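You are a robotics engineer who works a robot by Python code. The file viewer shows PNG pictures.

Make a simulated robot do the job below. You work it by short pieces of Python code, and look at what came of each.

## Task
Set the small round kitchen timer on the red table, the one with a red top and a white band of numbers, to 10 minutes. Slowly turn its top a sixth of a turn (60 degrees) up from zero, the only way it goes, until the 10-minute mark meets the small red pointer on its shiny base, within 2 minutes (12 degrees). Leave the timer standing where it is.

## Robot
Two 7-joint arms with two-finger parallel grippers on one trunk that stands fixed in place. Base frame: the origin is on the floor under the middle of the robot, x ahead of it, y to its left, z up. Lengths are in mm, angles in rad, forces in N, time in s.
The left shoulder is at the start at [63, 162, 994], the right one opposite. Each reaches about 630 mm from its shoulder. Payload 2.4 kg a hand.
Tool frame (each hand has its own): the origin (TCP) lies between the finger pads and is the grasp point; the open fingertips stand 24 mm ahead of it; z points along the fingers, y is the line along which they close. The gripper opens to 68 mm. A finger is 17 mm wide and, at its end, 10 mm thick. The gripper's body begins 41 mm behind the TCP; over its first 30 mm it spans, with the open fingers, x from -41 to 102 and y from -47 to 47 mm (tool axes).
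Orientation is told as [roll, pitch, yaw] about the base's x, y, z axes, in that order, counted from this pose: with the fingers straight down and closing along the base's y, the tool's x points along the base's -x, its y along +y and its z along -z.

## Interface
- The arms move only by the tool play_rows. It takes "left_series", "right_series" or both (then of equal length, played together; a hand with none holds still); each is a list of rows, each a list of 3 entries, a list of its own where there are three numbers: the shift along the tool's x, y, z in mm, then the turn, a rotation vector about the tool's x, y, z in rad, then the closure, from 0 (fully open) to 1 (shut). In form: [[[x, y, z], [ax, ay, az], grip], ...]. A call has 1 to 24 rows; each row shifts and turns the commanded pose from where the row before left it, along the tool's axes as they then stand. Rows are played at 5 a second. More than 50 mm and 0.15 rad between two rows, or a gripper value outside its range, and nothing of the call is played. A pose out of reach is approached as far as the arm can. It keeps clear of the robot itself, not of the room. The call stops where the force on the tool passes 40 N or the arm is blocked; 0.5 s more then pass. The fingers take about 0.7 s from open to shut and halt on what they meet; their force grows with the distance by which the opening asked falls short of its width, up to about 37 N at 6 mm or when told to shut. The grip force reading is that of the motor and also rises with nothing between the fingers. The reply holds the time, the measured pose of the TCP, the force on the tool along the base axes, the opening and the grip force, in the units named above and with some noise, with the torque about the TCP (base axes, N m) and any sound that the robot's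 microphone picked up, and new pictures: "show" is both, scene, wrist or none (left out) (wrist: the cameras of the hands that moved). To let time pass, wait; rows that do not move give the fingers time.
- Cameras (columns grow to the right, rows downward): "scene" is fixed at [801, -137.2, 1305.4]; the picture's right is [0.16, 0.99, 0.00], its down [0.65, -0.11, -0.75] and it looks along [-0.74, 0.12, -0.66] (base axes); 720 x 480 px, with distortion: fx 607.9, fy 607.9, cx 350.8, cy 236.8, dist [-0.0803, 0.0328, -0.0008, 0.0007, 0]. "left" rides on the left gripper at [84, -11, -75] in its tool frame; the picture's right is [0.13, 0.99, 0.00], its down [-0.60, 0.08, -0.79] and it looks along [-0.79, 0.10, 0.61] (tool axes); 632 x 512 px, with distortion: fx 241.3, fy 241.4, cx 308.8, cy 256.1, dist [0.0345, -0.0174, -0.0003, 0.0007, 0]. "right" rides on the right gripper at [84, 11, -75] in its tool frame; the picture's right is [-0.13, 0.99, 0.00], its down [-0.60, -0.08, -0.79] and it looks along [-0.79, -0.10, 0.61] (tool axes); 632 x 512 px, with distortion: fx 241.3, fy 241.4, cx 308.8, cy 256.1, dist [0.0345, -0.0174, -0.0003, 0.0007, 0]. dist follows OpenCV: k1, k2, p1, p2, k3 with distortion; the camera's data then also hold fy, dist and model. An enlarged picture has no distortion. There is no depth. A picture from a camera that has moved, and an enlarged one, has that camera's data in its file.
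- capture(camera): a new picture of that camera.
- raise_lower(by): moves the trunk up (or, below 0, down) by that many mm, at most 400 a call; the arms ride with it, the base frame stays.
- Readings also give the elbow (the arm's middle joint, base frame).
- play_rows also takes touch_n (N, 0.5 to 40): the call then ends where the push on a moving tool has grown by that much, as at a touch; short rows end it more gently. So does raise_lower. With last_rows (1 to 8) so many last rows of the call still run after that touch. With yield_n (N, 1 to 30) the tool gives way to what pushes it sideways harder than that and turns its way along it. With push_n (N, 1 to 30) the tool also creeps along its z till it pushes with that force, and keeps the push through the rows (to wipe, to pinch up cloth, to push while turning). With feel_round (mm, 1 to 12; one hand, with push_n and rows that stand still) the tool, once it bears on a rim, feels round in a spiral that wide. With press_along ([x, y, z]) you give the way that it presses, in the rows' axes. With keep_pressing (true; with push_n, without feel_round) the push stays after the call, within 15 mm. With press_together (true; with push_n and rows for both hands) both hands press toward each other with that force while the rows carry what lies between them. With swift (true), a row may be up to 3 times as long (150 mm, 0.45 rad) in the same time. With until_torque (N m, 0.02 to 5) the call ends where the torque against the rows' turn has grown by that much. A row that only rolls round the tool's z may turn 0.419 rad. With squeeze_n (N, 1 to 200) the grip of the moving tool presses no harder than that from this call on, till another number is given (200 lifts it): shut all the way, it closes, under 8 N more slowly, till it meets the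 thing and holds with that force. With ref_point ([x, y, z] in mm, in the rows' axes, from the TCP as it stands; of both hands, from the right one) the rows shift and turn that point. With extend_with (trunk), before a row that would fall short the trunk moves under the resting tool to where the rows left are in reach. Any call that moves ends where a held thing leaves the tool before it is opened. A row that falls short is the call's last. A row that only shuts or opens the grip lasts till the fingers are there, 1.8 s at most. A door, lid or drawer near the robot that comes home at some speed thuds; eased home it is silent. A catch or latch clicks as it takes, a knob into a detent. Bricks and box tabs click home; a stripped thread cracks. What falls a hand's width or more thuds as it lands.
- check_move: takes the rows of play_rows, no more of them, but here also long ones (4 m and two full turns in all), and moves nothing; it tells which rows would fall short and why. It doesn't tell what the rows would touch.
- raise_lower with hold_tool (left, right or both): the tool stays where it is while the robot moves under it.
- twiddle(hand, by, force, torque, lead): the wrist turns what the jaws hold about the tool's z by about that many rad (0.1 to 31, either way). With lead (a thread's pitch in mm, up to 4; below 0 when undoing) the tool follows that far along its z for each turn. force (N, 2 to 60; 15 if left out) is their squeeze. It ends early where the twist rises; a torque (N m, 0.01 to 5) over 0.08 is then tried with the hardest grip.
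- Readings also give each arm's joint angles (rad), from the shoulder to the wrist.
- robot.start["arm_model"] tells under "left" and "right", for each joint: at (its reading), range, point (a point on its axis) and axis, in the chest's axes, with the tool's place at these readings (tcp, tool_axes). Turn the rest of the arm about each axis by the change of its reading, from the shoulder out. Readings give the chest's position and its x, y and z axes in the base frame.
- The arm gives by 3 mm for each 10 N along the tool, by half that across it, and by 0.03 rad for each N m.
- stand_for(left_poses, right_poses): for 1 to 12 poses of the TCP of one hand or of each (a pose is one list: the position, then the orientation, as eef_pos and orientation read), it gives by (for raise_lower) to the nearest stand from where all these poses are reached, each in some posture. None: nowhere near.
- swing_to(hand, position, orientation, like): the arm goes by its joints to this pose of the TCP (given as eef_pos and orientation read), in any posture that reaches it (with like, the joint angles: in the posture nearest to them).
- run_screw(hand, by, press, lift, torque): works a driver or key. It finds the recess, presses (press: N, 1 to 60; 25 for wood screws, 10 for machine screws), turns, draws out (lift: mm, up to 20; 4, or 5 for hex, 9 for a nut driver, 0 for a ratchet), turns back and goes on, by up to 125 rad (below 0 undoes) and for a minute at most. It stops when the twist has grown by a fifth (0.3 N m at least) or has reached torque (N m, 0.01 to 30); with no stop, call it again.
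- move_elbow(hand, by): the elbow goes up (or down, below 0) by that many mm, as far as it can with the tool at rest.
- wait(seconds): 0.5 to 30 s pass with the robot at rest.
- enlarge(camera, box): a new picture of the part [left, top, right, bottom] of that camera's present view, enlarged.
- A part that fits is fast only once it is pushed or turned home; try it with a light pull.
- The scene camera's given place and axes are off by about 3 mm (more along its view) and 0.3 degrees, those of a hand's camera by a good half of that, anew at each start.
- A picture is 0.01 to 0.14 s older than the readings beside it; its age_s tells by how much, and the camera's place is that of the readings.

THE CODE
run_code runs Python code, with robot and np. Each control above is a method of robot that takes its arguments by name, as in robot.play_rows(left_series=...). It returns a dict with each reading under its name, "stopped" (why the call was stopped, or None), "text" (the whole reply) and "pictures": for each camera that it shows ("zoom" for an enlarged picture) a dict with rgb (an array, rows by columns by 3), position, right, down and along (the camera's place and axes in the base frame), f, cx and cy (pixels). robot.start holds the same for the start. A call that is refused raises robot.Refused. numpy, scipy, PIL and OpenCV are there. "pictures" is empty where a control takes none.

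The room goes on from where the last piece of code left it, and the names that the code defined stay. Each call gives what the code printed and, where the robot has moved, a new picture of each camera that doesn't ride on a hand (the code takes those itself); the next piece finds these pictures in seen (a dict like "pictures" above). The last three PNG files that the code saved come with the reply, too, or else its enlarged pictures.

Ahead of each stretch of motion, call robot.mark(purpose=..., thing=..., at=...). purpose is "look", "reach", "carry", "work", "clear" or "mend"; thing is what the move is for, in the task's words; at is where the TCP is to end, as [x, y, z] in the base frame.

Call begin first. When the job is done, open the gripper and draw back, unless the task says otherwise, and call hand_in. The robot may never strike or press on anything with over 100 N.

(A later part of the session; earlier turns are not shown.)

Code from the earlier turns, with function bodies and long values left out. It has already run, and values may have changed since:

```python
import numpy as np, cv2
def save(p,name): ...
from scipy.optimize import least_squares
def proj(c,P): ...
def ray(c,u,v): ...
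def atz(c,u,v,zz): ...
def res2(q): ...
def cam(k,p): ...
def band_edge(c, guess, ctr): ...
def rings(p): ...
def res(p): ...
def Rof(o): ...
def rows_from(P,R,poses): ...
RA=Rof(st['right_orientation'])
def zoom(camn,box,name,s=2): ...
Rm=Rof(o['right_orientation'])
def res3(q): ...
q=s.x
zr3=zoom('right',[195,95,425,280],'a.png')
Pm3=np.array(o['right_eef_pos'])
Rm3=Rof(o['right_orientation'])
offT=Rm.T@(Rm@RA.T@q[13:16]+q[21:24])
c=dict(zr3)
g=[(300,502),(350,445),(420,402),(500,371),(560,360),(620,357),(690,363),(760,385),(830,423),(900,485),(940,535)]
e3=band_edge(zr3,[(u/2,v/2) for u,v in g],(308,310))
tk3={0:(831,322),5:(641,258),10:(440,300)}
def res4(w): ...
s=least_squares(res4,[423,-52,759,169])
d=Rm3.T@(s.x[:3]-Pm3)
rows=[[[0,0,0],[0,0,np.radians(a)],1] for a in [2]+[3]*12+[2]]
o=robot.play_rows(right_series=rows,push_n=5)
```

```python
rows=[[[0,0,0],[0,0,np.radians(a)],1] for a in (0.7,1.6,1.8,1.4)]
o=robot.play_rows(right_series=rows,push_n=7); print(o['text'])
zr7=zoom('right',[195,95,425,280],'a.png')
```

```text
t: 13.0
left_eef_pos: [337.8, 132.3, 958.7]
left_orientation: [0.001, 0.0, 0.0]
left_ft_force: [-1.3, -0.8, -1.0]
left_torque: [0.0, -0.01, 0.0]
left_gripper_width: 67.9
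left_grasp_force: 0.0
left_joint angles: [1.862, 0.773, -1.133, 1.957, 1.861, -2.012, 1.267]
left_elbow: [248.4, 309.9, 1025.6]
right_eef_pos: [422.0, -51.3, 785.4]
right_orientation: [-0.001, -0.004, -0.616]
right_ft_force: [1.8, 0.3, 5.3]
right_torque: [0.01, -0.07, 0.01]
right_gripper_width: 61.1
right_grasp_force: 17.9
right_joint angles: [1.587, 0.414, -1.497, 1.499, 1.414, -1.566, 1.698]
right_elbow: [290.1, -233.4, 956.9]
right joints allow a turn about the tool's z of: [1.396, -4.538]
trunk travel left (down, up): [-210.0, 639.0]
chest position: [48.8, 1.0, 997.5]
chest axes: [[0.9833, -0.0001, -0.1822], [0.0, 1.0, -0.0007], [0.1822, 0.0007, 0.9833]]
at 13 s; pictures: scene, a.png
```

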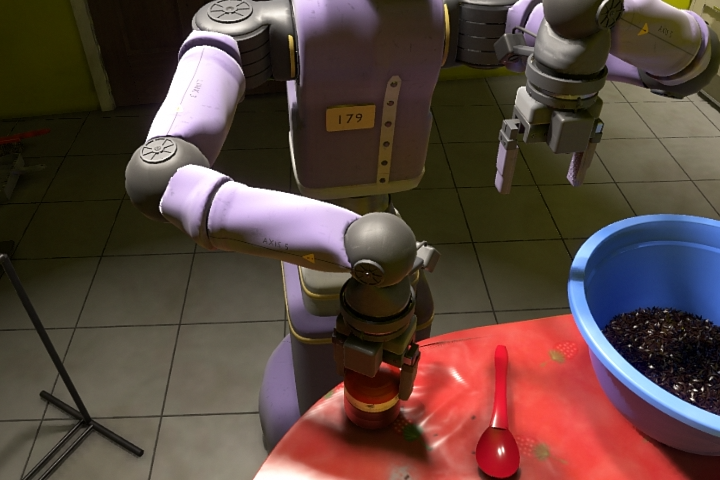

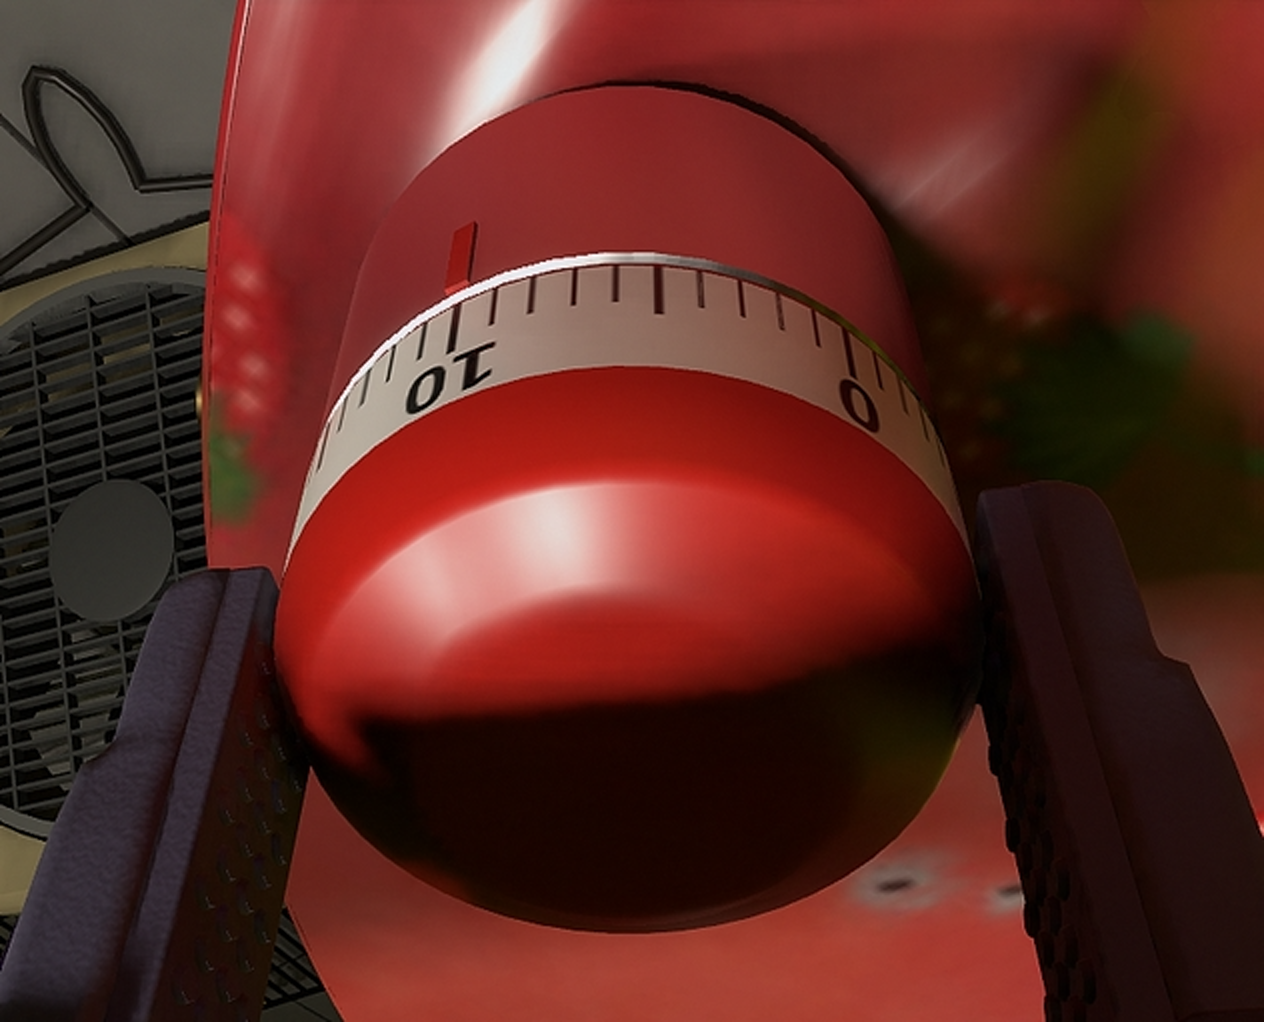

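```python
robot.mark(purpose='clear',thing='kitchen timer',at=[422,-51,875])
rows=[[[0,0,0],[0,0,0],0]]+[[[0,0,-d],[0,0,0],0] for d in (5,11,17,21,19,12,5)]
o=robot.play_rows(right_series=rows); print(o['text'])
c=robot.capture(camera='right')['pictures']['right']; u,v=proj(c,[423,-52,760])[0]
zr8=zoom('right',[int(u-75),int(max(v-65,0)),int(u+75),int(v+60)],'a.png')
z8=zoom('scene',[314,342,434,442],'b.png',1)
```

```text
t: 15.2
left_eef_pos: [337.5, 132.2, 958.9]
left_orientation: [0.001, 0.0, 0.0]
left_ft_force: [-0.9, -0.4, 0.3]
left_torque: [0.02, -0.02, 0.01]
left_gripper_width: 67.9
left_grasp_force: 0.1
left_joint angles: [1.862, 0.773, -1.131, 1.96, 1.862, -2.012, 1.269]
left_elbow: [249.5, 314.0, 1028.5]
right_eef_pos: [422.3, -51.1, 875.1]
right_orientation: [-0.003, -0.002, -0.616]
right_ft_force: [-0.4, -0.3, 0.5]
right_torque: [0.01, -0.03, -0.01]
right_gripper_width: 67.6
right_grasp_force: 0.0
right_joint angles: [1.754, 0.403, -1.375, 1.501, 1.555, -1.766, 1.712]
right_elbow: [292.8, -228.7, 999.9]
right joints allow a turn about the tool's z of: [1.222, -4.538]
trunk travel left (down, up): [-210.0, 639.0]
chest position: [49.0, 0.9, 997.5]
chest axes: [[0.9832, -0.0001, -0.1825], [0.0, 1.0, -0.0006], [0.1825, 0.0006, 0.9832]]
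at 15 s; pictures: scene, a.png, b.png
```

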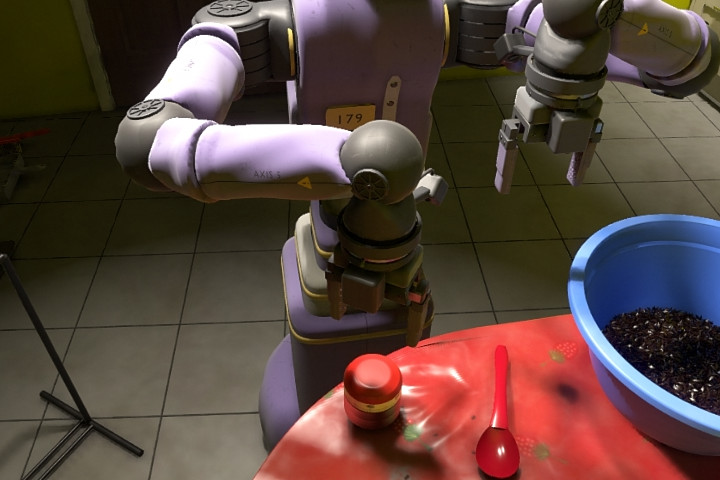

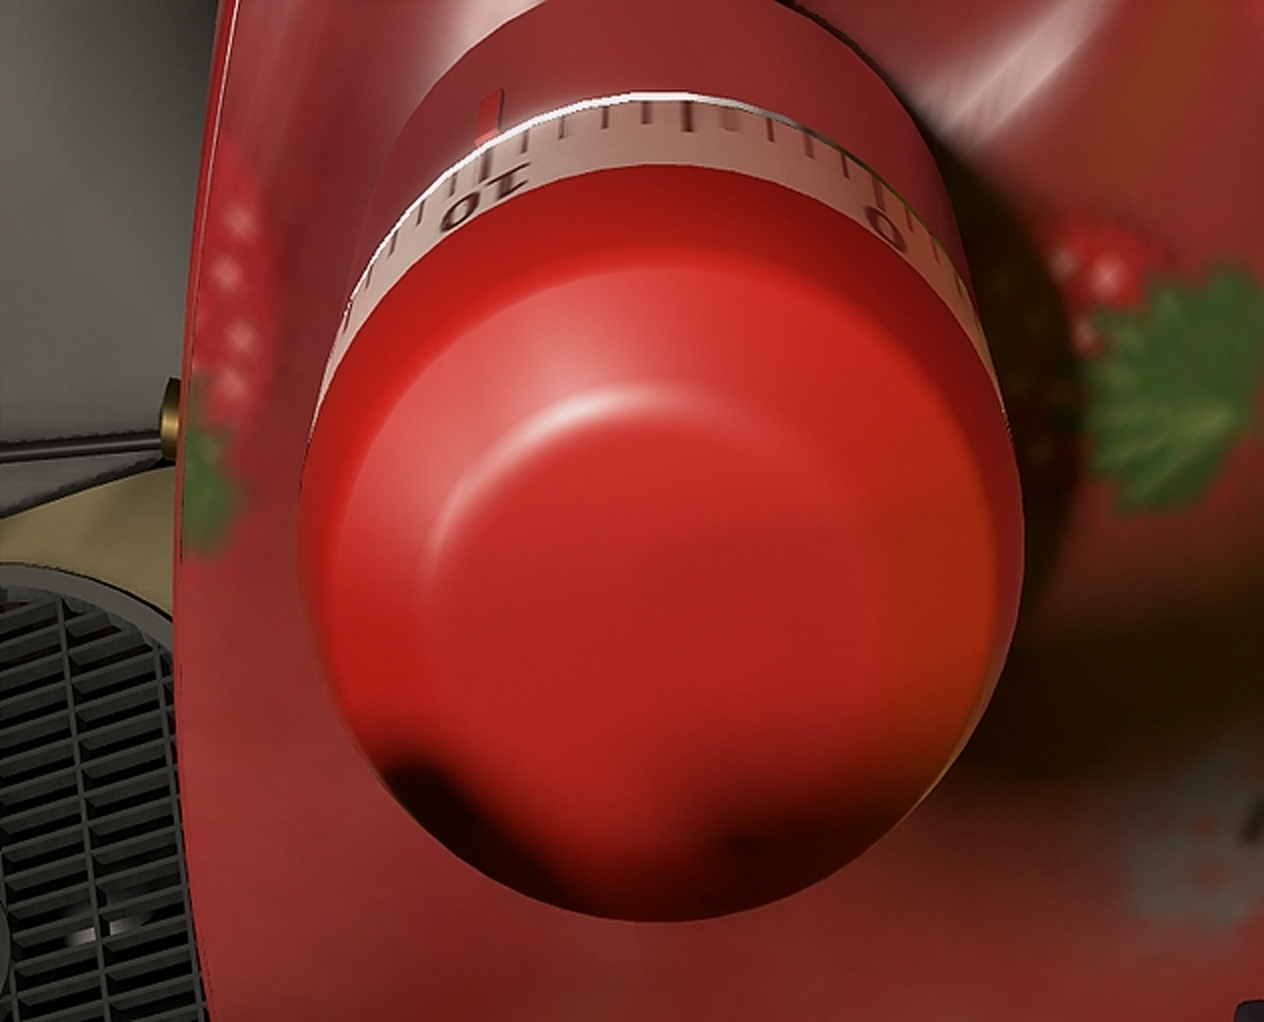

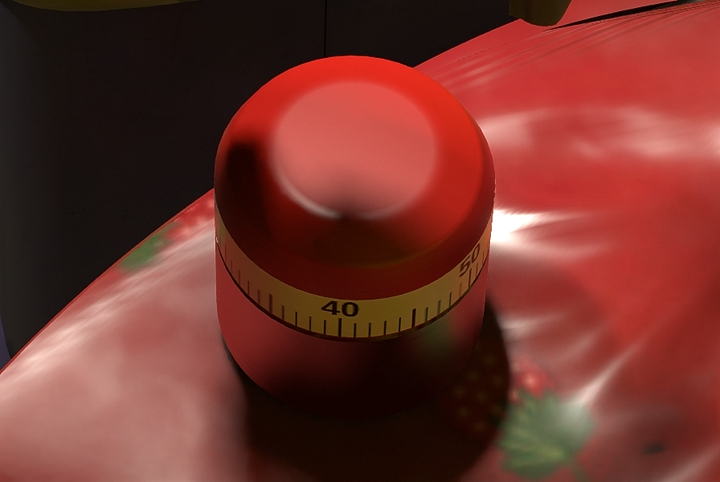

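Request:
hand_in()

```text
Handed in.
```

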